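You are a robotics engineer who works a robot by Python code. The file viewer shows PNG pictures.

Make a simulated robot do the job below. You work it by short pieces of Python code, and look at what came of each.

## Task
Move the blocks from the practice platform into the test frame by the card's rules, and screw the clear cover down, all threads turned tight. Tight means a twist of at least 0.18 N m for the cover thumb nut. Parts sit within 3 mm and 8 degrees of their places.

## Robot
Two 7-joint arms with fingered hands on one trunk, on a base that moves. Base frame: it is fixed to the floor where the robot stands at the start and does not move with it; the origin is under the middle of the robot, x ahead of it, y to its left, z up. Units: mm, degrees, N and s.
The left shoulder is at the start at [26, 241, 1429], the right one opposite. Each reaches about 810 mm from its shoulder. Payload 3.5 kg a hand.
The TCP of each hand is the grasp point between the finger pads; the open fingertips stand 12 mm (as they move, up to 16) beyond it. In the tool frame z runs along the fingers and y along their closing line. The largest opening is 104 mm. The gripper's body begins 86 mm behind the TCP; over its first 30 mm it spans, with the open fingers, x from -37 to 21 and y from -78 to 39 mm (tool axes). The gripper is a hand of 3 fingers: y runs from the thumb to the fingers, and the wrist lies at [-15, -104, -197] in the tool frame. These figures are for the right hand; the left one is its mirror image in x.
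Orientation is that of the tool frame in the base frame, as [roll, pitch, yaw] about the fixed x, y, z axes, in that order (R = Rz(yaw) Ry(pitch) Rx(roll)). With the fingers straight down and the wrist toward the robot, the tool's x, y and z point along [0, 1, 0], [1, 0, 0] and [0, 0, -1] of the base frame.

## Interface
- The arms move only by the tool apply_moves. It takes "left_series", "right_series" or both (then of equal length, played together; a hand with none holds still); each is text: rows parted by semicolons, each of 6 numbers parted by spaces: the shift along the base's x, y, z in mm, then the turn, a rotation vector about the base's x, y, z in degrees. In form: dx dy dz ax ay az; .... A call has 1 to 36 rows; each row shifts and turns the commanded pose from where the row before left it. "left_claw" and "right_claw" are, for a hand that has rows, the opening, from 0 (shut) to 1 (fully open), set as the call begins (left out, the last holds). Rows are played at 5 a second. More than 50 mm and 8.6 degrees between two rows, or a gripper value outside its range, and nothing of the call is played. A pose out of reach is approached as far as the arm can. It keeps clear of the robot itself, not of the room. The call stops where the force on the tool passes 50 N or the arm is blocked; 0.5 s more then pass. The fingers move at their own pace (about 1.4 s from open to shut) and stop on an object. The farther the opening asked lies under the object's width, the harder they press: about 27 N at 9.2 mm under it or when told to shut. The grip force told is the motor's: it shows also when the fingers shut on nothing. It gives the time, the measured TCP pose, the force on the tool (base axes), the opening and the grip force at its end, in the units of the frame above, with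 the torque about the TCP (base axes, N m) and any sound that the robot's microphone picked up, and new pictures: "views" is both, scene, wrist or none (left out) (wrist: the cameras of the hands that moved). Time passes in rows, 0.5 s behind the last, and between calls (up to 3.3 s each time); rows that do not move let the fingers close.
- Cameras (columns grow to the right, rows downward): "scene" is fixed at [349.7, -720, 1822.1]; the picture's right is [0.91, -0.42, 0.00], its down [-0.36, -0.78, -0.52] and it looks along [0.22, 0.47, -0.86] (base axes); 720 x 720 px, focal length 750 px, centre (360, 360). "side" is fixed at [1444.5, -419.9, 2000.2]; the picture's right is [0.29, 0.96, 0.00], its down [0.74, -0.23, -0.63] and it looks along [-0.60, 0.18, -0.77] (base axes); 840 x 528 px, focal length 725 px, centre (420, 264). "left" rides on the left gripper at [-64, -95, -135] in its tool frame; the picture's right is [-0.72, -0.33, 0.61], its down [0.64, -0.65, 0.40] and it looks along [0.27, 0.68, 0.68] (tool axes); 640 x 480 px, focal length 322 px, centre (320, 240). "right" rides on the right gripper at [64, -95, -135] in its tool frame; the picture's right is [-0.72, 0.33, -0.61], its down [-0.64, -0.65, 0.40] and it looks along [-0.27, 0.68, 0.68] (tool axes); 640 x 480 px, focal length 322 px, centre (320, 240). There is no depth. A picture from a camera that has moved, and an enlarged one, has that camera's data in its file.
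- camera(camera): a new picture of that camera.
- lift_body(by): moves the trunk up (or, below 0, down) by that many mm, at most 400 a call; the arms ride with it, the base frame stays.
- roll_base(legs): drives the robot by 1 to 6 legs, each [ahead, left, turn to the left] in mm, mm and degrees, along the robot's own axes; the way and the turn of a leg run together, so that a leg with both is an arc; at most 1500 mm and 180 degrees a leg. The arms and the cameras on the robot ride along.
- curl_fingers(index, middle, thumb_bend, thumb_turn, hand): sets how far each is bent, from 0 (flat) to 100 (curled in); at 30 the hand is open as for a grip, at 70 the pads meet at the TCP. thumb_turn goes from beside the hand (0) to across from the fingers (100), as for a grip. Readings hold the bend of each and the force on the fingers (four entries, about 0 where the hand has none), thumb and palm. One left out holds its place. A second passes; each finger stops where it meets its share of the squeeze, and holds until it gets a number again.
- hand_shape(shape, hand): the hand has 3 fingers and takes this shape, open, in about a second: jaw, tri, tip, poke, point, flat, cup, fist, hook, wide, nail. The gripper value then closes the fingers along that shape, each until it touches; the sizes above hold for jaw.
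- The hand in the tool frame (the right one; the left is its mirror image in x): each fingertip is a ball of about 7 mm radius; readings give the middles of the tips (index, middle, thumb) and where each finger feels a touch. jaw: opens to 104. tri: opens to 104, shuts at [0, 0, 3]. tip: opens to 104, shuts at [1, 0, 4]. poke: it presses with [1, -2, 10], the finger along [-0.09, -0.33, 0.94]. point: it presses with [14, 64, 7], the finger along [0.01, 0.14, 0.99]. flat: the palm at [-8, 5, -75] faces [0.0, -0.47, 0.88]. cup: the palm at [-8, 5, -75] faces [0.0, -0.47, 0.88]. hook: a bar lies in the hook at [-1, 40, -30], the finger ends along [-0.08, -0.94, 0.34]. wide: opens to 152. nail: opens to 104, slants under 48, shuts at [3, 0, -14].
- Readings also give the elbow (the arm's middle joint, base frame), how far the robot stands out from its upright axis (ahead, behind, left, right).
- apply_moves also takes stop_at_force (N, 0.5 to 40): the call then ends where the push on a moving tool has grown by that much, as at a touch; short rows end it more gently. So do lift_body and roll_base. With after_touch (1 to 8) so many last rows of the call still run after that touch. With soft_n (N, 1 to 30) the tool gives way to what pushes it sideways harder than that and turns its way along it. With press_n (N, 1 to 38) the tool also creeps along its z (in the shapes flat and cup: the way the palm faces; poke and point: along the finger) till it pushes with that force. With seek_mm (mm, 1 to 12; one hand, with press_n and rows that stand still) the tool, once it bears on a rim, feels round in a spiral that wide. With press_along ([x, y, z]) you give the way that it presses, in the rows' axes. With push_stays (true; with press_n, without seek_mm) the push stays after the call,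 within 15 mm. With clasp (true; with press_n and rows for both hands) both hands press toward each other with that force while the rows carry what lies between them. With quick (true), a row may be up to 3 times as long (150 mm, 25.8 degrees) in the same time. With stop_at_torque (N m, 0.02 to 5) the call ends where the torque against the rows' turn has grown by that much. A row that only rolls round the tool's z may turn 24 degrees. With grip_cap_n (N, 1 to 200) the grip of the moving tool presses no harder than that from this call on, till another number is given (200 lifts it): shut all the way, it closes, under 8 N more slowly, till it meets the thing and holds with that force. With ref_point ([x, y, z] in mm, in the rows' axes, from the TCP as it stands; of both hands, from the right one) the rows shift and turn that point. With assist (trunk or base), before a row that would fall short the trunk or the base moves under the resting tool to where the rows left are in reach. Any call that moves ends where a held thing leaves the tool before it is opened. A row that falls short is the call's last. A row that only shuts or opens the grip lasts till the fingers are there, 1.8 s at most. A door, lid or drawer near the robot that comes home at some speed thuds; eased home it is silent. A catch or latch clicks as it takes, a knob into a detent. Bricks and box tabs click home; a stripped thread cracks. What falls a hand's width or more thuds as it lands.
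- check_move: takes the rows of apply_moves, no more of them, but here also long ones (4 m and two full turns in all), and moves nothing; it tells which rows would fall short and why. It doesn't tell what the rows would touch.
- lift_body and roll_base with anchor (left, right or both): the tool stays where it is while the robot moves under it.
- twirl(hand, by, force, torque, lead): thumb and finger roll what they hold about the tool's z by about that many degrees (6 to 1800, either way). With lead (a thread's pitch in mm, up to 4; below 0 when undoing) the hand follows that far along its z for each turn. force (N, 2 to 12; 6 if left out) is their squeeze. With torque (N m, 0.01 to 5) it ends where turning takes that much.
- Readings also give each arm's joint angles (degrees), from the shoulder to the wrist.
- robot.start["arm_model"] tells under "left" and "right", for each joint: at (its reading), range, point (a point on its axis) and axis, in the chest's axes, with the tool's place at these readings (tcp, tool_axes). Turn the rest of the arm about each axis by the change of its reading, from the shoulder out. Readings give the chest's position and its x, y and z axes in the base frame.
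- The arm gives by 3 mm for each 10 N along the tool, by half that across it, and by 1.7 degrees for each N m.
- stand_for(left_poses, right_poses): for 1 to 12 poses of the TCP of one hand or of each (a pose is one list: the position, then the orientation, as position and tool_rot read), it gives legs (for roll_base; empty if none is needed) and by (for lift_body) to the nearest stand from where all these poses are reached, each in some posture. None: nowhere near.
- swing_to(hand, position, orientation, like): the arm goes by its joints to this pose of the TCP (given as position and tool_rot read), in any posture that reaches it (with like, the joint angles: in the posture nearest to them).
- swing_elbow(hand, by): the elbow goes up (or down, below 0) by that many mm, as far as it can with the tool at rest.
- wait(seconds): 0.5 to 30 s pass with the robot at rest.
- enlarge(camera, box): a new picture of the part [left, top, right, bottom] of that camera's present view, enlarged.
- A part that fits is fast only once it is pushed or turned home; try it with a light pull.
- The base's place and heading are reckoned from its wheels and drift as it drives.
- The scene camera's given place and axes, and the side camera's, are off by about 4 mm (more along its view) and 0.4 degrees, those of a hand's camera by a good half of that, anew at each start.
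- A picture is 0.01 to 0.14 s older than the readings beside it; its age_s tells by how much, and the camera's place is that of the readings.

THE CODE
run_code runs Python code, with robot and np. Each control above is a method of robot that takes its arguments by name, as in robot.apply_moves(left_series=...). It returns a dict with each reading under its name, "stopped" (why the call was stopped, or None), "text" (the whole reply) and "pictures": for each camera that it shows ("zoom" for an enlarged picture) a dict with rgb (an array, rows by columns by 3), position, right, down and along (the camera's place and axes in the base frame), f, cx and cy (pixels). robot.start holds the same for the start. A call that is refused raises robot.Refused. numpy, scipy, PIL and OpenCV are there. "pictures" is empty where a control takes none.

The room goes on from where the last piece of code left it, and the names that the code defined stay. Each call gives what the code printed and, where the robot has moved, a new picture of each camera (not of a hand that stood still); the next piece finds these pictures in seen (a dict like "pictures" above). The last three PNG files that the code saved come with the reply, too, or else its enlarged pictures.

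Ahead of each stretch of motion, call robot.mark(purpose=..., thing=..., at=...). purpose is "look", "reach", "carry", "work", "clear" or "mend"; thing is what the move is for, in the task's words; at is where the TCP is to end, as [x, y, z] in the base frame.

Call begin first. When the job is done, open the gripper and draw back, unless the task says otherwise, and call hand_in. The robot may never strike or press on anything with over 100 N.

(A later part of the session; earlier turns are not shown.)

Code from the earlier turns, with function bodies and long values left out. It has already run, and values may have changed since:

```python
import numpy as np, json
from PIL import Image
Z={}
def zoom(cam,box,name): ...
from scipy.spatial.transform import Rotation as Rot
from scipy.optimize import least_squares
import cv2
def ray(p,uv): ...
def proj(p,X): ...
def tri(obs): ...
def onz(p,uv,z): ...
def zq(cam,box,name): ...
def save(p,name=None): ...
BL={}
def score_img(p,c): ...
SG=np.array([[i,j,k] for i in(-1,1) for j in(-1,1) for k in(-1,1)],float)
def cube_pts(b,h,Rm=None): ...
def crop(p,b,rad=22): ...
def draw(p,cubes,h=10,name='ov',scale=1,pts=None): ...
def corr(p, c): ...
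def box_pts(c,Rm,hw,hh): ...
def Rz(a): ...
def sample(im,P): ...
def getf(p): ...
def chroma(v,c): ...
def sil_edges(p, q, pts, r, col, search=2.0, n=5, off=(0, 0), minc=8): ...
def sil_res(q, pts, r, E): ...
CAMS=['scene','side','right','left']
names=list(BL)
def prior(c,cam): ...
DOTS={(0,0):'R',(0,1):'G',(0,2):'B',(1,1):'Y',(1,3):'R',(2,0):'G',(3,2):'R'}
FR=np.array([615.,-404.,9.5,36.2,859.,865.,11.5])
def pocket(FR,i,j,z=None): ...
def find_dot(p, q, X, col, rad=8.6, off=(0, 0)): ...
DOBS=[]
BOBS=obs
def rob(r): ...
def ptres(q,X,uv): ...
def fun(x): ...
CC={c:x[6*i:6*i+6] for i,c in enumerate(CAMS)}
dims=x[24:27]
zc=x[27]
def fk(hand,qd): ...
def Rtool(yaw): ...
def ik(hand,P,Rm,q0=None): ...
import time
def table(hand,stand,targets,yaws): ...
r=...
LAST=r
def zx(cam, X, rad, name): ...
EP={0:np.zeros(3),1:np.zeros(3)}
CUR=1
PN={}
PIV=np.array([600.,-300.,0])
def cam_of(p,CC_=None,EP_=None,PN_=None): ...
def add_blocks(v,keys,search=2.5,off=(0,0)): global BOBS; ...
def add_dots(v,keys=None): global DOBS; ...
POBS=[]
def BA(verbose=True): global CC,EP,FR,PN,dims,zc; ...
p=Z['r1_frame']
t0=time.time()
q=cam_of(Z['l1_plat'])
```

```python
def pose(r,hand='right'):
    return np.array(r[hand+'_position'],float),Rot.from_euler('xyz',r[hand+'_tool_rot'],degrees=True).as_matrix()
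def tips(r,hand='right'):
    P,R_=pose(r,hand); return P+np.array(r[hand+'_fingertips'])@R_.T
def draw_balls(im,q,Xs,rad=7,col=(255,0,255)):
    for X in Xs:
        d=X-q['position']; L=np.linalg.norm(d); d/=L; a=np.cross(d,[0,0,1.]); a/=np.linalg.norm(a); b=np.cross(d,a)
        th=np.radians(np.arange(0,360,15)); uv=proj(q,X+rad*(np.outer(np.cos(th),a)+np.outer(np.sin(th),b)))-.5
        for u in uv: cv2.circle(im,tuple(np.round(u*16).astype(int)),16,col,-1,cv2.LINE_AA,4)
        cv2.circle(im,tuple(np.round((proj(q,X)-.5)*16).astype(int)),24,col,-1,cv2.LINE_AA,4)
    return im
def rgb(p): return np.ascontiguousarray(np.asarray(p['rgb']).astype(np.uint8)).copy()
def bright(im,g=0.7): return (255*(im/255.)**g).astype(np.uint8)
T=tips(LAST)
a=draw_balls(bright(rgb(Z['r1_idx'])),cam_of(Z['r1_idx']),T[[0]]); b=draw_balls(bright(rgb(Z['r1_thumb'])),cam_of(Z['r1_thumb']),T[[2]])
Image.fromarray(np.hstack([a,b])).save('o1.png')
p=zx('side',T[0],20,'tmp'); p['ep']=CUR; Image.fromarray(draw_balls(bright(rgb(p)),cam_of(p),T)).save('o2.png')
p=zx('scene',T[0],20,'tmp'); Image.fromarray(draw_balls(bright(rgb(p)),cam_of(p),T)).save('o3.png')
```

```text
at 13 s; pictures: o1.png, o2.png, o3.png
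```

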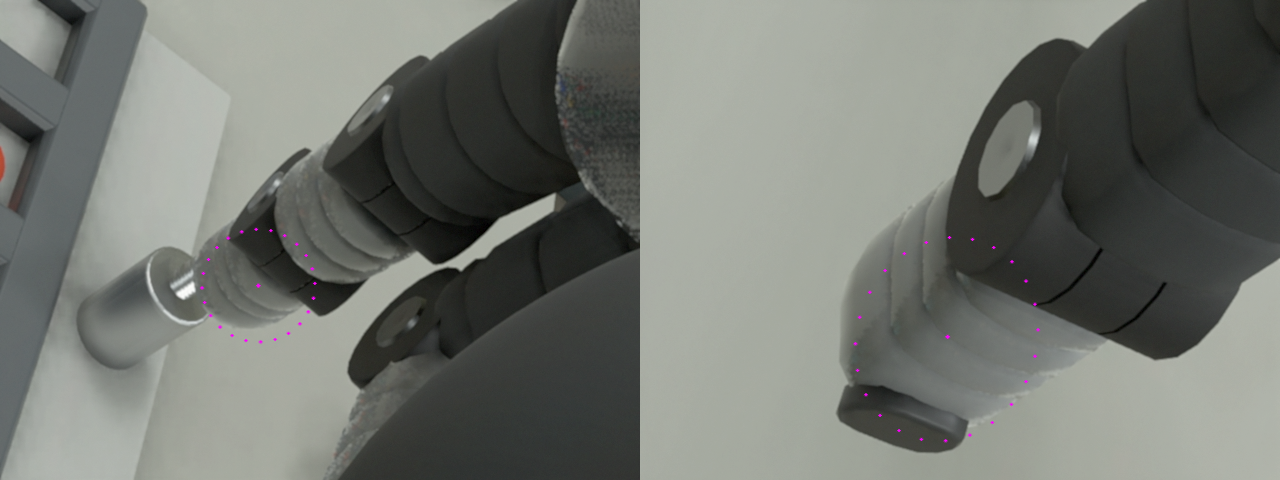

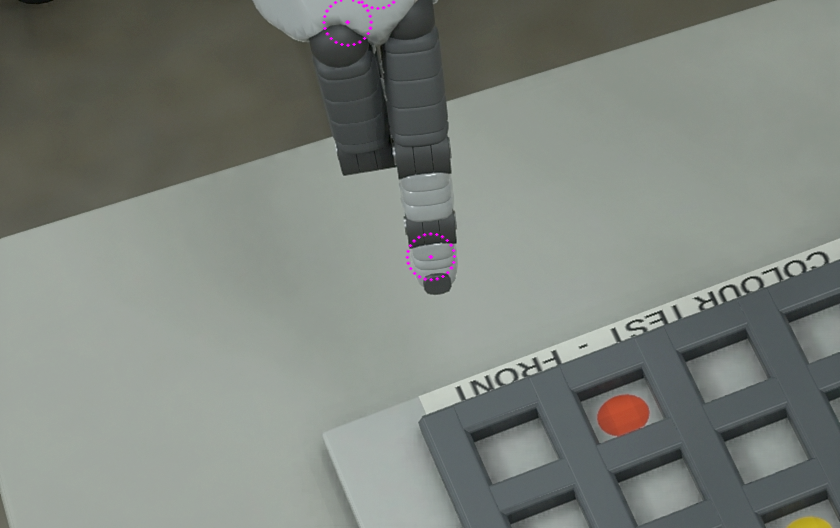

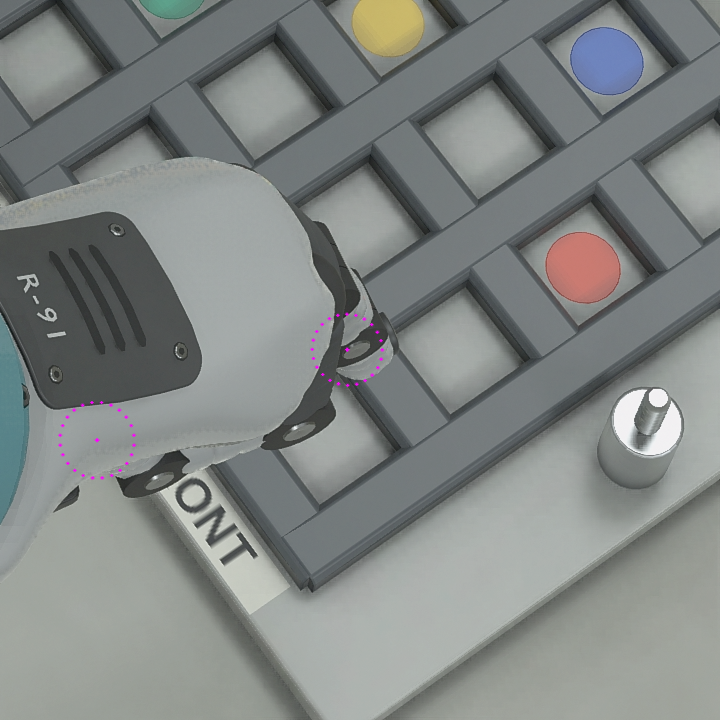

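```python
SOL=['RGBY','BYGR','GRYB','YBRG']
def sqdist(P,b,h=10.4):
    d=np.abs((P-b[:2])@Rz(b[3])[:2,:2])-h
    return np.linalg.norm(np.maximum(d,0),axis=1)+np.minimum(d.max(1),0)
def clear(k,yaw,o,w=32):
    b=BL[k]; e=Rz(yaw)[:2,0]
    P=np.array([b[:2]+s*t*e for s in(-1,1) for t in (w/2+7,w/2+10,w/2+13)])
    return sqdist(P,BL[o]).min()-8
opts={}
for k in names:
    opts[k]=[]
    for y in BL[k][3]+np.array([-90,0,90,180]):
        lo=-22 if BL[k][1]<-140 else -5
        if lo<=y<=92:
            cl={o:clear(k,y,o) for o in names if o!=k}
            opts[k].append((y,cl))
            print(k,BL[k][:2],round(y),{o:round(c,1) for o,c in cl.items() if c<8})
```

```text
G1 [469.38 -86.69] 11 {}
R1 [ 507.62 -111.38] 47 {'B1': np.float64(-1.6), 'G4': np.float64(3.1)}
B1 [545.26 -90.38] 68 {'R1': np.float64(5.6), 'R4': np.float64(5.4)}
B2 [598.1  -81.95] 25 {'B1': np.float64(7.5), 'R2': np.float64(-3.0)}
R2 [640.37 -81.13] 15 {'B2': np.float64(-6.2), 'R3': np.float64(7.6)}
R3 [ 618.08 -118.59] 54 {'R2': np.float64(-6.2), 'G3': np.float64(1.9)}
R4 [ 557.63 -127.99] 79 {'B1': np.float64(1.4), 'B3': np.float64(-4.2)}
G2 [ 643.21 -157.47] -14 {'G3': np.float64(-2.3)}
G2 [ 643.21 -157.47] 76 {'Y2': np.float64(-0.9)}
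G3 [ 603.73 -163.87] -16 {'G2': np.float64(-1.7), 'B3': np.float64(1.9)}
G3 [ 603.73 -163.87] 74 {'R3': np.float64(-0.6)}
B3 [ 560.05 -168.78] 44 {'G3': np.float64(7.5), 'Y1': np.float64(7.2)}
Y1 [ 522.2  -163.53] 1 {'B3': np.float64(-8.2), 'G4': np.float64(-2.6)}
Y1 [ 522.2  -163.53] 91 {'R1': np.float64(7.7), 'B4': np.float64(-4.2)}
G4 [ 478.8  -155.35] 39 {'R1': np.float64(5.0)}
Y2 [ 624.03 -201.08] -11 {'Y3': np.float64(4.3)}
Y2 [ 624.03 -201.08] 79 {'G2': np.float64(-0.4)}
Y3 [ 587.29 -220.98] 19 {'Y2': np.float64(-6.3)}
B4 [ 523.43 -210.88] 51 {'Y4': np.float64(7.3)}
Y4 [ 481.18 -218.1 ] 35 {'B4': np.float64(1.8)}
at 13 s; pictures: none, as the robot has not moved
```

```python
from scipy.spatial.transform import Slerp
def path(P0,R0,wps,R1=None,vmax=45,amax=8.0,n=None,rnd=20,turn=(0,1),ease=True):
    # polyline with rounded corners, eased speed; the turn runs over the part `turn` of the way
    pts=[np.array(P0,float)]+[np.array(w,float) for w in wps]; C=[pts[0]]
    for i in range(1,len(pts)-1):
        a,b,c=pts[i-1],pts[i],pts[i+1]; la,lc=np.linalg.norm(a-b),np.linalg.norm(c-b)
        if la<1e-6 or lc<1e-6: continue
        ra=min(rnd,la*(0.9 if i==1 else .5)); rc=min(rnd*2,lc*(0.9 if i==len(pts)-2 else .5))
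        if abs((c-b)[2])>0.8*lc: rc=min(rc,rnd); ra=min(rnd*2,la*(0.9 if i==1 else .5))
        s,e=b+(a-b)/la*ra,b+(c-b)/lc*rc
        C+=[(1-t)**2*s+2*t*(1-t)*b+t*t*e for t in np.linspace(0,1,12)]
    C.append(pts[-1]); C=np.array(C); L=np.r_[0,np.cumsum(np.linalg.norm(np.diff(C,axis=0),axis=1))]
    rv=np.zeros(3) if R1 is None else np.degrees(Rot.from_matrix(R1@R0.T).as_rotvec())
    for N in ([n] if n else range(1,37)):
        t=np.arange(N+1)/N
        u=(0.3*t+0.7*(t*t*(3-2*t))) if ease else t
        X=np.stack([np.interp(u*L[-1],L,C[:,i]) for i in range(3)],1)
        w=np.clip((t-turn[0])/(turn[1]-turn[0]),0,1)
        rows=np.c_[np.diff(X,axis=0),np.outer(np.diff(w),rv)]
        if np.linalg.norm(rows[:,:3],axis=1).max()<=vmax and np.linalg.norm(rows[:,3:],axis=1).max()<=amax: break
    return rows
def txt(rows): return '; '.join(' '.join(f'{v:.3f}' for v in r_) for r_ in rows)
def brief(r,hand='right'):
    P,R_=pose(r,hand); e=r[hand+'_tool_rot']
    print(f"t={r['time']} stop={r['stopped']} P={P} rot={e} F={r[hand+'_force']} T={r[hand+'_ft_torque']} w={r[hand+'_gripper_width']} gf={r[hand+'_finger_force']} ff={r[hand+'_finger forces']} tips={r[hand+'_fingertips']}",[l for l in r['text'].split('\n') if 'sound' in l or 'heard' in l or 'short' in l])
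P,R_=pose(LAST); PL,RL=pose(LAST,'left')
b=BL['B4']; yw=b[3]+90
rr=path(P,R_,[[b[0],b[1],957],[b[0],b[1],915]],Rtool(yw),n=12,turn=(0,.85))
rl=path(PL,RL,[[540,120,1030],[478,232,950]],Rtool(6),n=12,rnd=60)
print(np.abs(rr).max(0),np.linalg.norm(rl[:,:3],axis=1).max())
print(robot.check_move(left_series=txt(rl),right_series=txt(rr))['text'])
```

```text
[ 2.29 33.37 18.48  0.    0.01  4.99] 44.14629514984285
left hand would fall short: row 1, 2, 3, 4, 9, 10, 11 (row 1: the arm would meet the robot's body; short by 15.0 mm and 1.0 degrees; another posture of the arm reaches the last pose; with assist the robot looks for a place from which the rows are in reach)
left fingertips at the last pose, as now bent (base frame): [[536.0, 232.0, 947.0], [535.0, 249.0, 946.0], [419.0, 226.0, 948.0]]
right fingertips at the last pose, as now bent (base frame): [[560.0, -167.0, 912.0], [528.0, -220.0, 961.0], [486.0, -258.0, 913.0]]
at 15 s; pictures: scene, side
```

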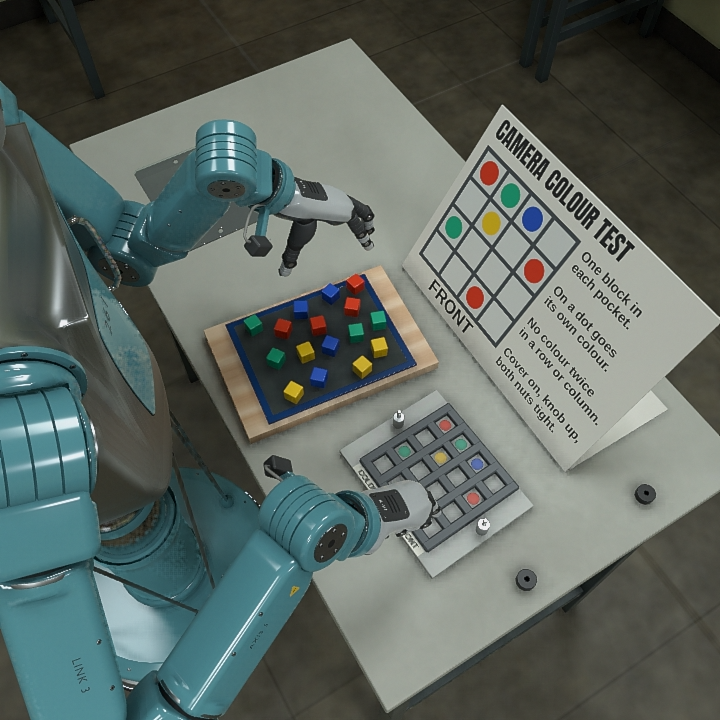

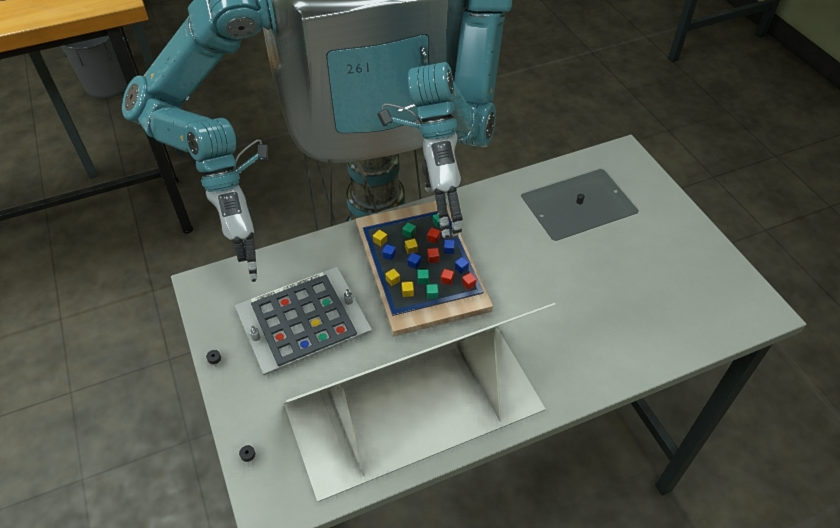

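```python
for wps,yl in [([[610,-60,1000],[590,150,970],[520,240,940]],-10),([[600,-90,990],[590,150,960],[530,250,940]],-20),([[620,-100,1010],[620,150,980],[550,260,950]],-10)]:
    rl=path(PL,RL,wps,Rtool(yl),n=13,rnd=60,turn=(0,.5))
    print(np.linalg.norm(rl[:,:3],axis=1).max(),robot.check_move(left_series=txt(rl))['text'].split('\n')[0])
```

```text
42.07676995544396 every row is in reach
42.751448950776684 every row is in reach
44.237401511494845 every row is in reach
at 18 s; pictures: scene, side
```

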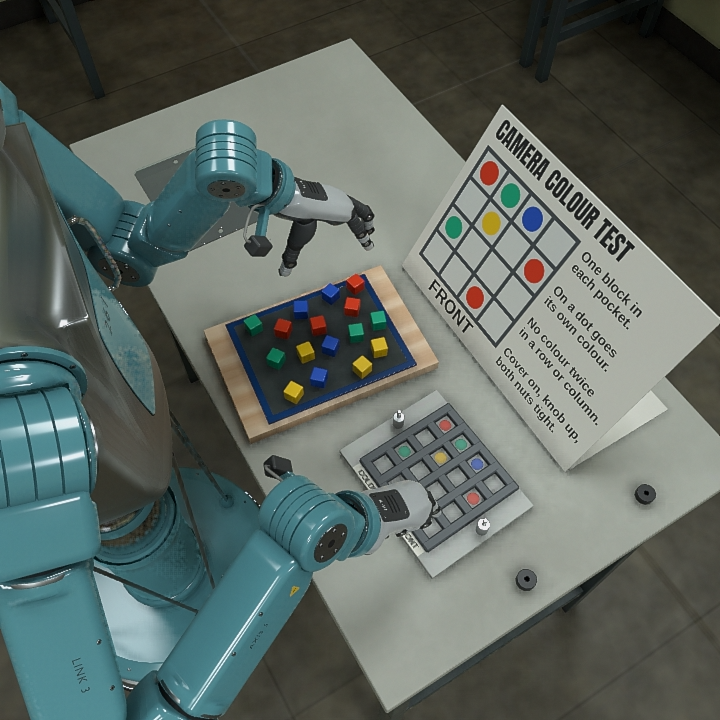

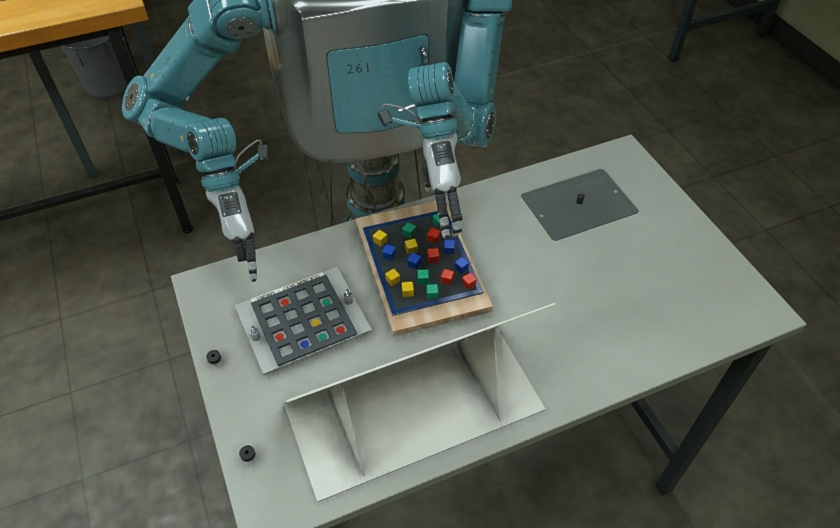

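```python
rl=path(PL,RL,[[610,-60,1000],[590,150,970],[520,240,940]],Rtool(-10),n=13,rnd=60,turn=(0,.5))
rr=path(P,R_,[[b[0],b[1],957],[b[0],b[1],915]],Rtool(yw),n=13,turn=(0,.85))
robot.mark(purpose="reach",thing="blue block",at=[float(b[0]),float(b[1]),915.])
r=robot.apply_moves(left_series=txt(rl),right_series=txt(rr),right_claw=0.31); LAST=r
brief(r); brief(r,'left'); print(b,yw, r['chest position'])
```

```text
t=21.4 stop=None P=[ 521.8 -211.4  914.2] rot=[-179.8, 0.0, 140.8] F=[0.1, 0.7, 0.0] T=[-0.01, -0.03, 0.02] w=28.9 gf=0.0 ff=[0.0, 0.0, 0.1, 0.0, 0.1, 0.0] tips=[[0.1, 22.6, 4.5], [-8.8, -3.8, -46.3], [0.4, -24.6, 3.3]] []
t=21.4 stop=None P=[517.9 239.6 940.3] rot=[179.8, 0.2, 80.3] F=[-0.7, 0.6, -0.3] T=[-0.01, -0.01, -0.01] w=103.7 gf=0.0 ff=[0.0, 0.0, 0.1, 0.1, 0.0, 0.0] tips=[[-6.1, 57.6, 3.0], [10.9, 58.9, 3.9], [0.2, -59.2, 2.1]] []
[ 523.43 -210.88  883.9   -39.24] 50.762116533196355 [192.9, -154.9, 1288.0]
at 21 s; pictures: scene, right, left, side
```

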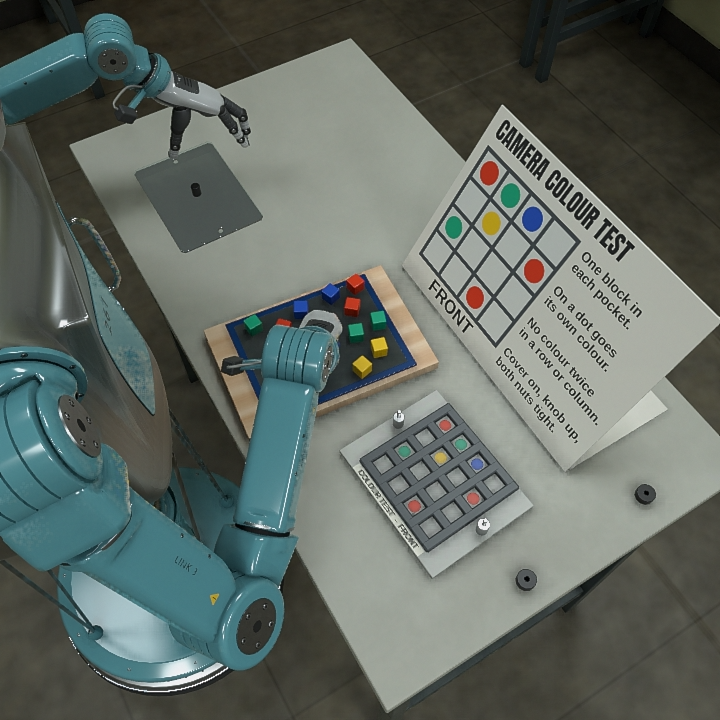

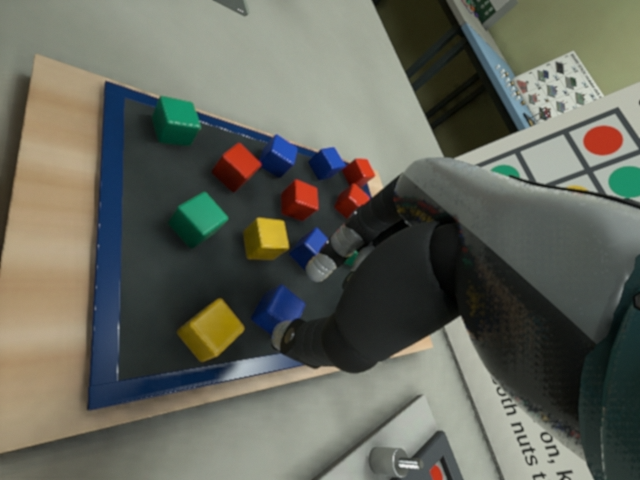

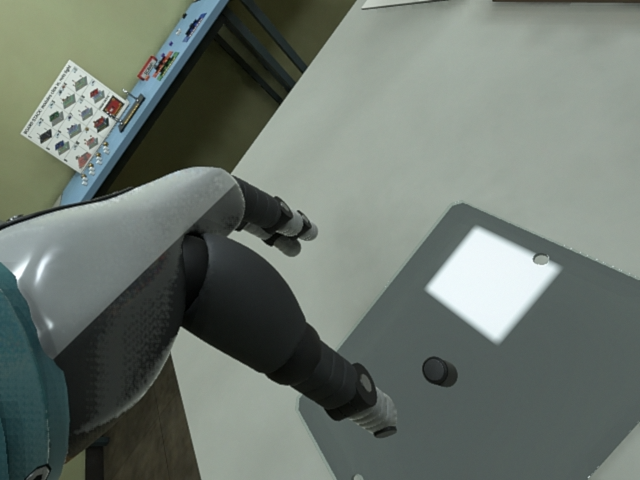

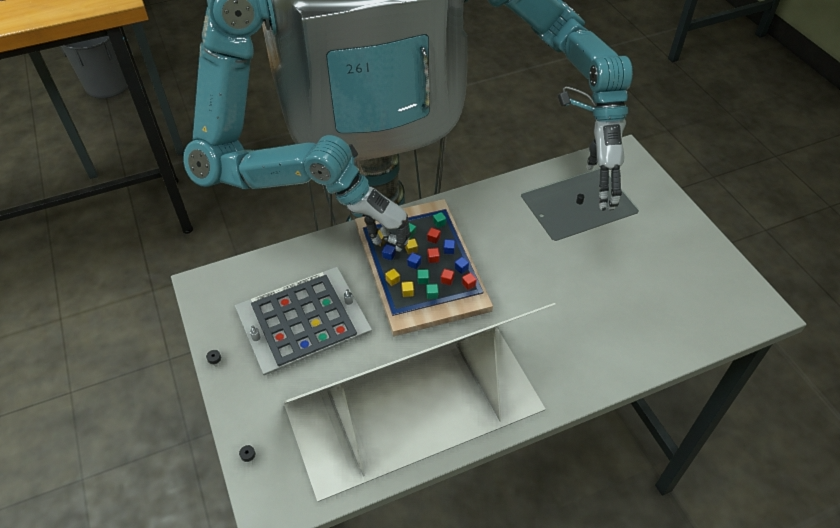

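```python
def zs(cam,box,name,shot=None):
    p=zq(cam,box,name); p['ep']=CUR; p['shot']=shot; return p
def zxs(cam,X,rad,name,shot=None):
    p=zx(cam,X,rad,name); p['ep']=CUR; p['shot']=shot; return p
zs('right',[130,85,400,290],'r2_a','r2'); p=zs('right',[170,225,370,375],'r2_b','r2')
T=tips(LAST)
Image.fromarray(draw_balls(bright(rgb(p)),cam_of(p),T[[0,2]])).save('o1.png')
p=zxs('side',T[[0,2]].mean(0),20,'sd_2'); im=draw_balls(bright(rgb(p)),cam_of(p),T[[0,2]])
Image.fromarray(cv2.resize(im[100:400,220:620],None,fx=2.4,fy=2.4,interpolation=cv2.INTER_CUBIC)).save('o2.png')
draw(cam_of(Z['r2_a']),BL,h=10.3,name='o3')
zs('left',[400,200,640,480],'l2_cover','l2')
print(robot.wait.__doc__)
```

```text
None
at 21 s; pictures: o1.png, o2.png, o3.png
```

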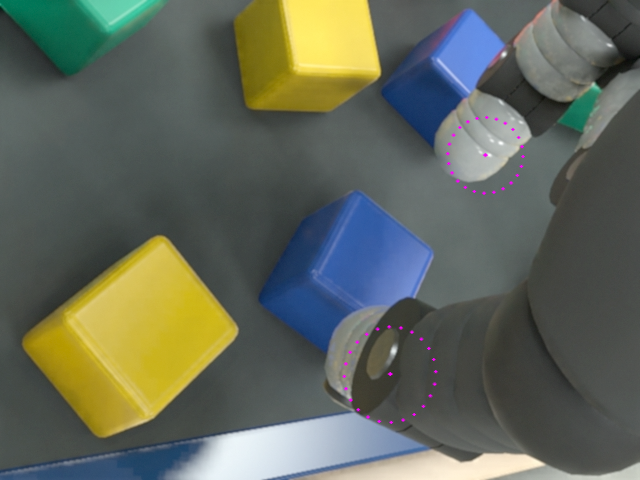

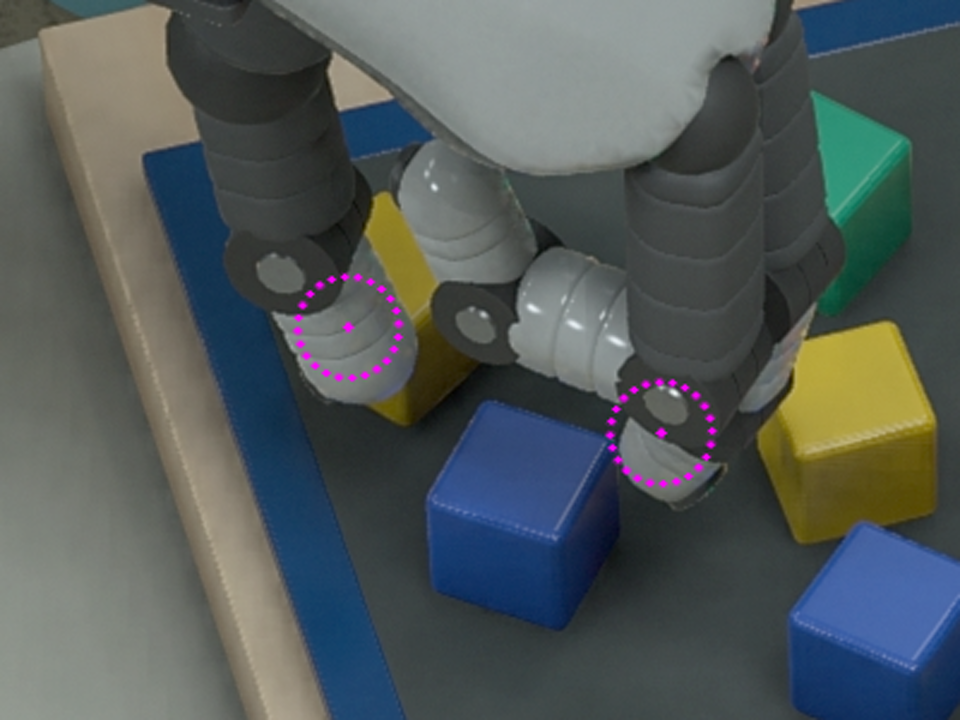

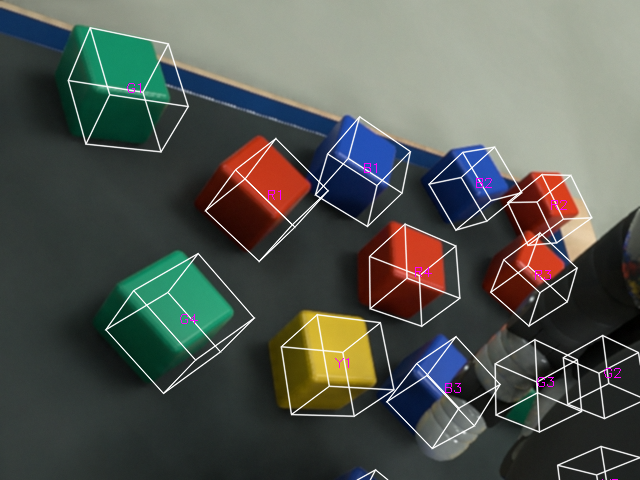

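```python
add_blocks('r2_a',['G1','R1','B1','B2','R2','R4','G4','Y1'],search=3.5,off=(-13,-3))
add_blocks('r2_b',['Y4'],search=3.5,off=(-20,-5))
print([(o[1],len(o[2])) for o in BOBS if o[0][:2]=='r2'])
BA()
add_blocks('r2_a',['G1','R1','B1','B2','R2','R4','G4','Y1'],search=1.8); add_blocks('r2_b',['Y4'],search=1.8)
add_blocks('l1_plat',names,search=1.8)
BA()
p=Z['r2_b']; q=cam_of(p); q['rgb']=draw_balls(bright(rgb(p)),q,T[[0,2]]); draw(q,BL,h=10.3,name='o1')
p=Z['sd_2']; im=draw_balls(bright(rgb(p)),cam_of(p),T[[0,2]])
Image.fromarray(cv2.resize(im[100:400,220:620],None,fx=2.4,fy=2.4,interpolation=cv2.INTER_CUBIC)).save('o2.png')
draw(cam_of(Z['r2_a']),BL,h=10.3,name='o3')
```

```text
[('G1', 30), ('R1', 30), ('B1', 27), ('B2', 28), ('R2', 25), ('R4', 30), ('G4', 30), ('Y1', 30), ('Y4', 30)]
med 0.22244643064964054 dims [10.46 10.57  1.73] zc 882.98 FR [ 614.24 -408.4     9.62   36.12  858.33] sd [1.23 0.69 0.62 0.07 0.05 1.24 0.64 0.6  0.46]
CC {'scene': array([-0.66, -3.18, -4.07, -0.2 ,  0.02, -0.14]), 'side': array([-2.13, -0.83, -0.43,  0.04, -0.15, -0.01]), 'right': array([-1.22,  3.23, -1.4 , -0.17,  0.22, -0.12]), 'left': array([ 1.28, -1.01, -3.64, -0.22,  0.03, -0.26])}
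EP {1: array([0., 0., 0.]), 0: array([ 0.04, -2.72,  0.01])}
PN {'l0': array([ 0.08, -0.18,  0.02, -0.03, -0.02, -0.01]), 'l1': array([-0.02,  0.13, -0.09,  0.  ,  0.03, -0.02]), 'r0': array([-0.16, -0.04, -0.1 ,  0.03,  0.06,  0.01]), 'r1': array([-0.45,  0.28,  0.33, -0.05, -0.08, -0.05]), 'r2': array([ 0.54, -0.09, -0.27,  0.  ,  0.05,  0.02])}
med 0.21763555393445216 dims [10.45 10.57  1.72] zc 882.94 FR [ 614.32 -408.42    9.62   36.13  858.28] sd [1.23 0.69 0.62 0.07 0.05 1.24 0.64 0.6  0.47]
CC {'scene': array([-0.69, -3.26, -4.32, -0.21,  0.03, -0.14]), 'side': array([-2.05, -0.58, -0.8 ,  0.04, -0.16, -0.01]), 'right': array([-1.23,  3.26, -1.38, -0.16,  0.23, -0.12]), 'left': array([ 1.31, -1.02, -3.71, -0.22,  0.01, -0.25])}
EP {1: array([0., 0., 0.]), 0: array([ 0.  , -2.66,  0.01])}
PN {'l0': array([ 0.09, -0.17,  0.03, -0.03, -0.02, -0.02]), 'l1': array([-0.02,  0.13, -0.1 ,  0.  ,  0.02, -0.02]), 'r0': array([-0.14, -0.04, -0.11,  0.02,  0.06,  0.01]), 'r1': array([-0.45,  0.28,  0.33, -0.06, -0.08, -0.05]), 'r2': array([ 0.53, -0.09, -0.25,  0.01,  0.05,  0.02])}
at 21 s; pictures: o1.png, o2.png, o3.png
```

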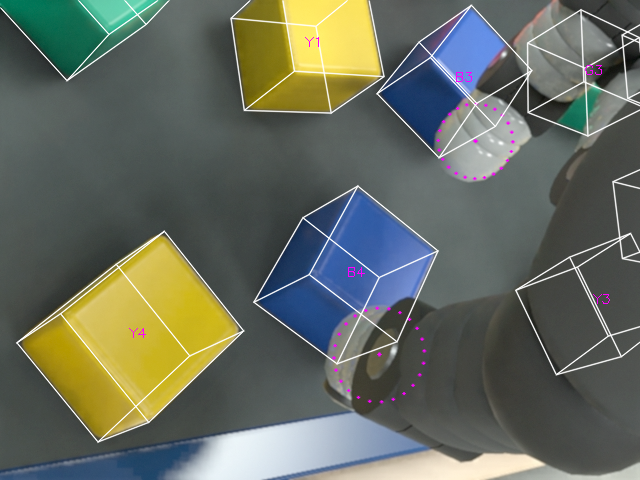

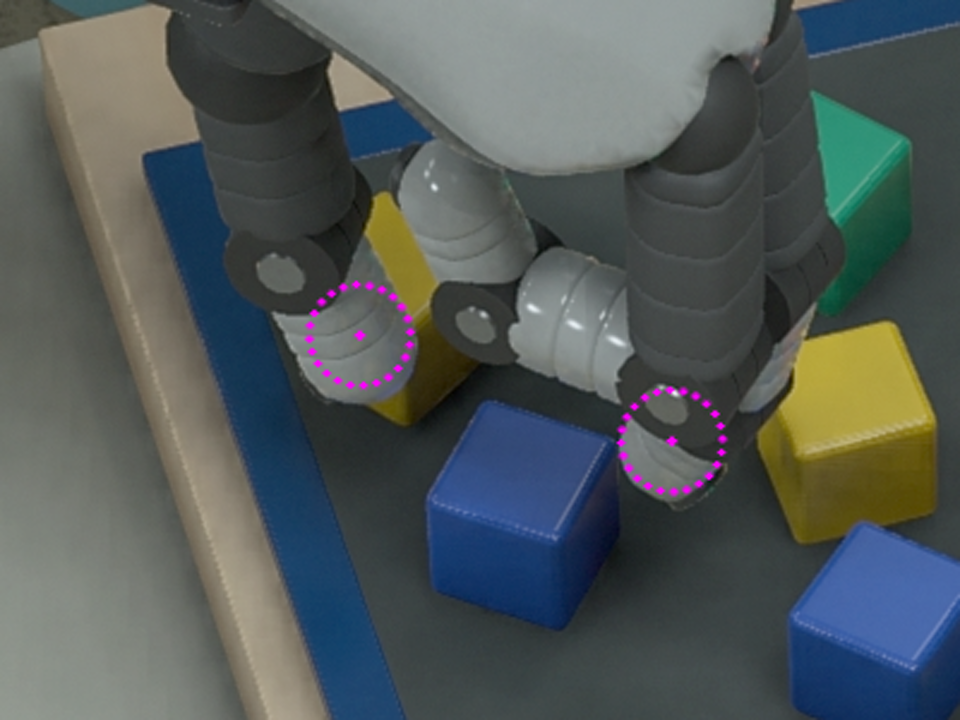

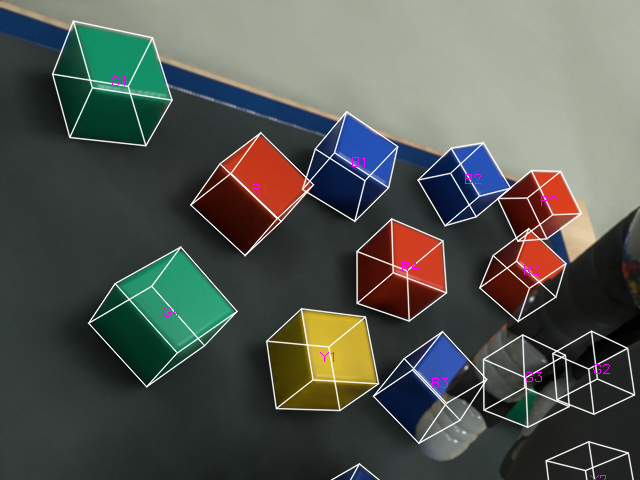

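```python
Z['r2_bn']=dict(Z['r2_b']); Z['r2_bn']['shot']=None
POBS=[('sd_2',T[0],np.array([672,451])/2.4+[220,100],0.6),('sd_2',T[2],np.array([360,346])/2.4+[220,100],0.7),
      ('r2_bn',T[0],np.array([474.5,142.5]),0.4),('r2_bn',T[2],np.array([377,355.]),0.6)]
BA()
print(BL['B4'])
```

```text
med 0.2186734146212051 dims [10.45 10.57  1.72] zc 884.55 FR [ 614.05 -408.34    9.62   36.11  859.9 ] sd [0.48 0.4  0.35 0.07 0.04 0.5  0.41 0.36 0.47]
CC {'scene': array([-0.97, -3.87, -5.07, -0.2 ,  0.03, -0.14]), 'side': array([-2.07, -1.7 , -0.92,  0.05, -0.16, -0.01]), 'right': array([-0.4 ,  2.76, -2.47, -0.16,  0.23, -0.12]), 'left': array([ 0.63, -1.48, -4.81, -0.22,  0.01, -0.25])}
EP {1: array([0., 0., 0.]), 0: array([ 0.1 , -2.73,  0.01])}
PN {'l0': array([ 0.1 , -0.19,  0.05, -0.03, -0.02, -0.02]), 'l1': array([-0.07,  0.12, -0.14,  0.  ,  0.02, -0.02]), 'r0': array([-0.17, -0.02, -0.08,  0.02,  0.05,  0.01]), 'r1': array([-0.46,  0.26,  0.32, -0.05, -0.08, -0.05]), 'r2': array([ 0.51, -0.14, -0.29,  0.02,  0.05,  0.02])}
[ 520.66 -211.85  884.55  -39.25]
at 21 s; pictures: none, as the robot has not moved
```

```python
LOG=[]
def move(wps,yaw=None,hand='right',claw=None,Rt=None,pk={},**kw):
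    global LAST
    P,R_=pose(LAST,hand)
    rows=path(P,R_,wps,Rt if Rt is not None else (None if yaw is None else Rtool(yaw)),**pk)
    a={hand+'_series':txt(rows)}
    if claw is not None: a[hand+'_claw']=claw
    LAST=robot.apply_moves(**a,**kw)
    LOG.append((np.array(wps[-1]),yaw,pose(LAST,hand)[0],LAST[hand+'_tool_rot']))
    print('rows',len(rows),'err',pose(LAST,hand)[0]-np.array(wps[-1]),end=' '); brief(LAST,hand); return LAST
def grip(claw,hand='right',n=1,**kw):
    global LAST
    LAST=robot.apply_moves(**{hand+'_series':'; '.join(['0 0 0 0 0 0']*n),hand+'_claw':claw},**kw); brief(LAST,hand); return LAST
MID=np.array([0.25,-0.9,3.9])
b=BL['B4']; yw=b[3]+90
tgt=np.r_[b[:2],zc+10.5-5.5]-Rtool(yw)@MID
robot.mark(purpose="reach",thing="blue block",at=tgt.tolist())
move([tgt],yw,pk=dict(n=3))
grip(0.0,grip_cap_n=8)
p=zs('right',[210,230,370,350],'r3_b','r3'); T=tips(LAST); q=cam_of(p); q['rgb']=draw_balls(bright(rgb(p)),q,T[[0,2]]); draw(q,{'B4':BL['B4']},h=10.3,name='o1')
p=zxs('side',T[[0,2]].mean(0),20,'sd_3'); im=draw_balls(bright(rgb(p)),cam_of(p),T[[0,2]])
Image.fromarray(cv2.resize(im[100:400,220:620],None,fx=2.4,fy=2.4,interpolation=cv2.INTER_CUBIC)).save('o2.png')
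```

```text
rows 3 err [ 0.98 -0.09 -1.15] t=22.4 stop=None P=[ 522.4 -211.4  892.3] rot=[-179.8, 0.0, 140.7] F=[-0.9, 0.4, 0.7] T=[0.02, 0.04, -0.02] w=28.9 gf=0.0 ff=[0.1, 0.1, 0.0, 0.0, 0.0, 0.0] tips=[[0.1, 22.6, 4.5], [-8.8, -3.8, -46.3], [0.4, -24.6, 3.3]] []
t=23.7 stop=None P=[ 522.4 -211.4  892.2] rot=[-179.8, 0.1, 140.7] F=[0.0, 0.0, 0.7] T=[-0.01, 0.02, 0.01] w=16.2 gf=7.8 ff=[7.7, 0.0, 0.1, 0.1, 7.6, 0.0] tips=[[0.3, 15.0, 3.9], [-9.8, -3.0, -51.4], [0.7, -15.6, 3.4]] []
at 24 s; pictures: scene, right, side, o1.png, o2.png
```

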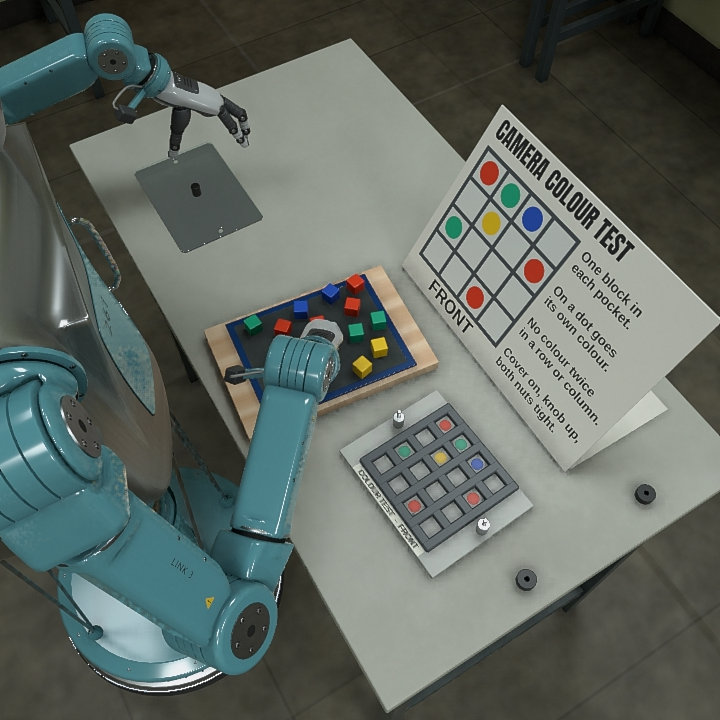

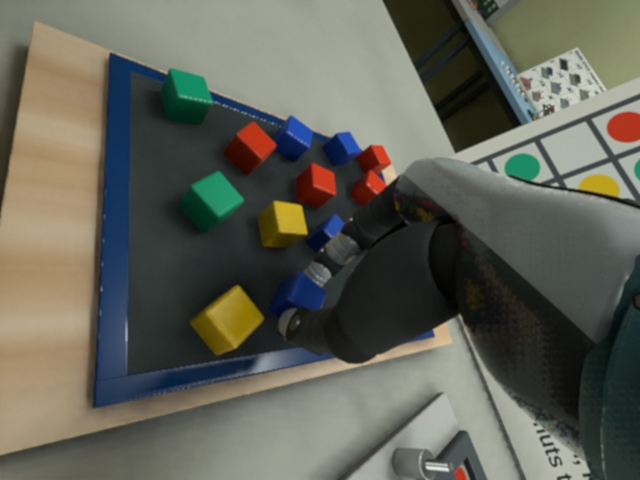

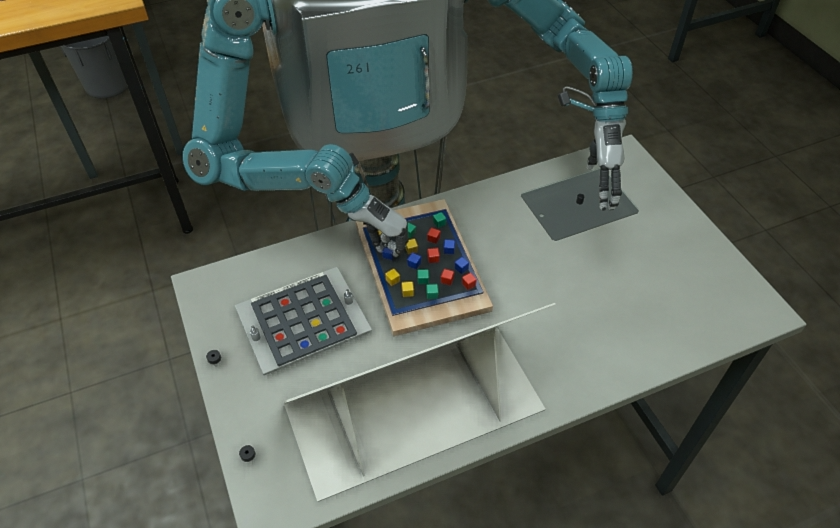

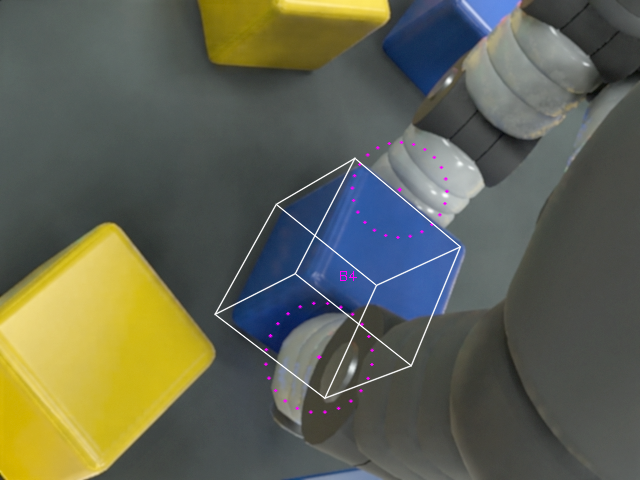

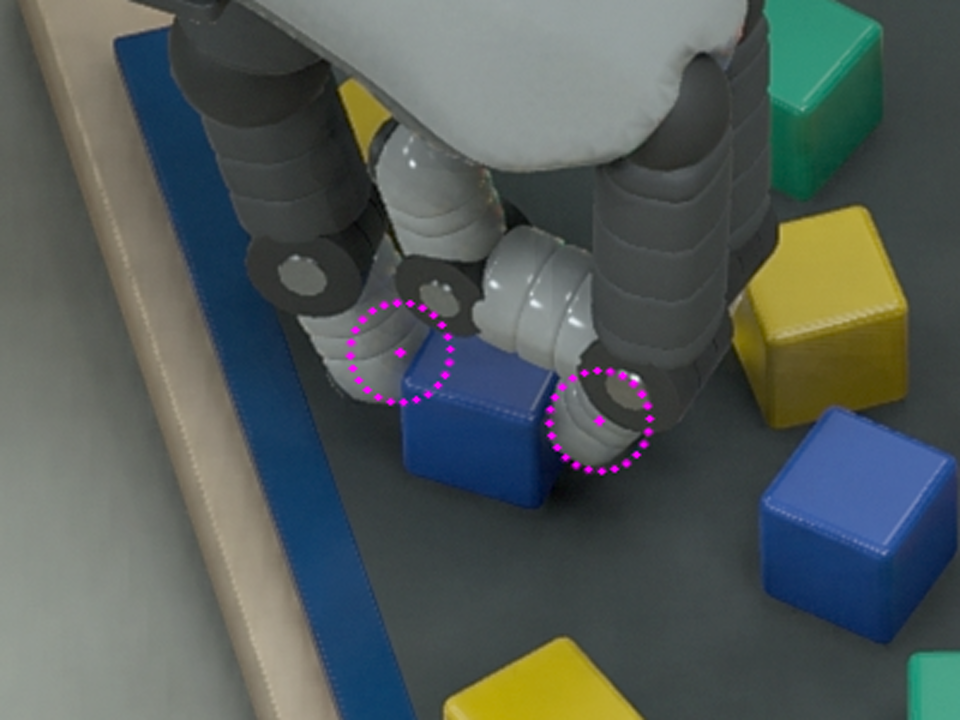

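```python
HW=10.5; RB=1.7
def to_tool(q,r,hand='right'):
    P,R_=pose(r,hand); o=dict(q); o['position']=R_.T@(q['position']-P)
    for a in('right','down','along'): o[a]=R_.T@q[a]
    return o
def segdist2(P,a,b):
    d=b-a; t=np.clip(((P-a)@d)/(d@d),0,1); return np.linalg.norm(P-(a+t[:,None]*d),axis=1)
def finger_mask(q,E,r,pts):
    # keep outline points not hidden by a finger (q in the tool frame)
    t=np.array(r['right_fingertips'],float); keep=np.ones(len(E),bool)
    caps=[(t[0]+[0,1.5,0],t[0]+[0,16,-22],9.5),(t[2]+[0,-1.5,0],t[2]+[0,-12,-20],10.5),(t[2]+[0,-12,-20],t[2]+[0,-18,-60],14),(t[0]+[0,16,-22],t[0]+[0,22,-60],12)]
    for a,b,rad in caps:
        ua,ub=proj(q,a),proj(q,b); sc=q['f']/(((a+b)/2-q['position'])@q['along'])
        keep&=segdist2(E[:,2:],ua,ub)>rad*sc
    return keep
def inhand(pics,r,col,x0=None,show=None):
    t=np.array(r['right_fingertips'],float); ym=(t[0,1]+t[2,1])/2
    x=np.array([0.5,ym,8.,0,0,0]) if x0 is None else np.array(x0,float); xp=np.array([0.5,ym,x[2],0,0,0])
    Q=[to_tool(cam_of(dict(p,shot=None)),r) for p in pics]
    mk=lambda x:box_pts(x[:3],Rot.from_rotvec(np.radians(x[3:])).as_matrix(),HW-RB,HW-RB)
    for it,se in enumerate([3.5,2.5,1.6,1.4]):
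        O=[]
        for p,q in zip(pics,Q):
            E=sil_edges(p,q,mk(x),RB,col,search=se,n=12)
            if len(E): E=E[finger_mask(q,E,r,None)]
            O.append(E)
        def f(y):
            pts=mk(y[:6]); res=[]
            for n_,(p,q,E) in enumerate(zip(pics,Q,O)):
                sh=y[6+3*n_:9+3*n_]
                if len(E): res.append(sil_res(q,pts+sh,RB,E)/0.3)
            res=np.concatenate(res); res=np.sign(res)*np.sqrt(np.log1p(res**2))
            pr=[y[6+3*n_:9+3*n_]/(0.1 if p['cam']=='right' else 0.5) for n_,p in enumerate(pics)]
            return np.concatenate([res,(y[:6]-xp)/np.array([3,.5,3,5,5,6])]+pr)
        s=least_squares(f,np.r_[x,np.zeros(3*len(pics))]); x=s.x[:6]
    sd=np.sqrt(np.diag(np.linalg.inv(s.jac.T@s.jac)))[:6]
    print('inhand',x,'sd',sd,'n',[len(E) for E in O],'shifts',s.x[6:])
    if show:
        ims=[]
        for n_,(p,q,E) in enumerate(zip(pics,Q,O)):
            im=bright(rgb(p)); c=proj(q,x[:3]); sc=q['f']/((x[:3]-q['position'])@q['along']); k=200/(sc*30)
            M=np.array([[k,0,200-k*(c[0]-.5)],[0,k,200-k*(c[1]-.5)]]); im=cv2.warpAffine(im,M,(400,400),flags=cv2.INTER_CUBIC)
            uv=(proj(q,box_pts(x[:3]+s.x[6+3*n_:9+3*n_],Rot.from_rotvec(np.radians(x[3:])).as_matrix(),10.2,10.2))-c)*k+200
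            for i in range(8):
                for j in range(i):
                    if np.abs(SG[i]-SG[j]).sum()==2: cv2.line(im,tuple(np.round(uv[i]*16).astype(int)),tuple(np.round(uv[j]*16).astype(int)),(255,255,255),1,cv2.LINE_AA,4)
            for u in (E[:,2:]-c)*k+200: cv2.circle(im,tuple(np.round(u).astype(int)),2,(255,0,255),-1)
            ims.append(im)
        Image.fromarray(np.hstack(ims)).save(show+'.png')
    return x
xh=inhand([Z['r3_b'],Z['sd_3']],LAST,'B',show='o1')
ZF=859.6
def place_pose(i,j,xh,h,yaw=None):
    # TCP pose that puts the held block over pocket i,j with its bottom h over the floor
    Rb=Rtool(FR[2] if yaw is None else yaw); Rt=Rb@Rot.from_rotvec(np.radians([0,0,xh[5]])).as_matrix().T
    return pocket(FR,i,j,ZF+h+HW)-Rt@xh[:3],Rt
tgt,Rt=place_pose(0,2,xh,12)
P,_=pose(LAST)
robot.mark(purpose="carry",thing="blue block",at=place_pose(0,2,xh,0)[0].tolist())
move([[P[0],P[1],932],[tgt[0],tgt[1],932],tgt],Rt=Rt,pk=dict(turn=(.15,.85),rnd=22,vmax=42))
```

```text
inhand [-0.01 -1.03  6.3   0.69  1.6  -1.4 ] sd [0.2  0.3  0.45 1.58 2.06 1.02] n [22, 23] shifts [-0.03 -0.03  0.02  0.61  0.09 -0.43]
rows 11 err [ 0.41 -0.77  2.8 ] t=26.3 stop=None P=[ 671.9 -417.7  891.2] rot=[179.7, -0.3, 98.4] F=[-0.9, 0.0, 0.4] T=[0.01, -0.01, 0.04] w=16.1 gf=7.9 ff=[7.6, 0.0, 0.0, 0.1, 7.6, 0.1] tips=[[0.2, 14.5, 2.9], [-8.7, -1.6, -59.2], [0.7, -15.6, 3.4]] []
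at 26 s; pictures: scene, right, side, o1.png
```

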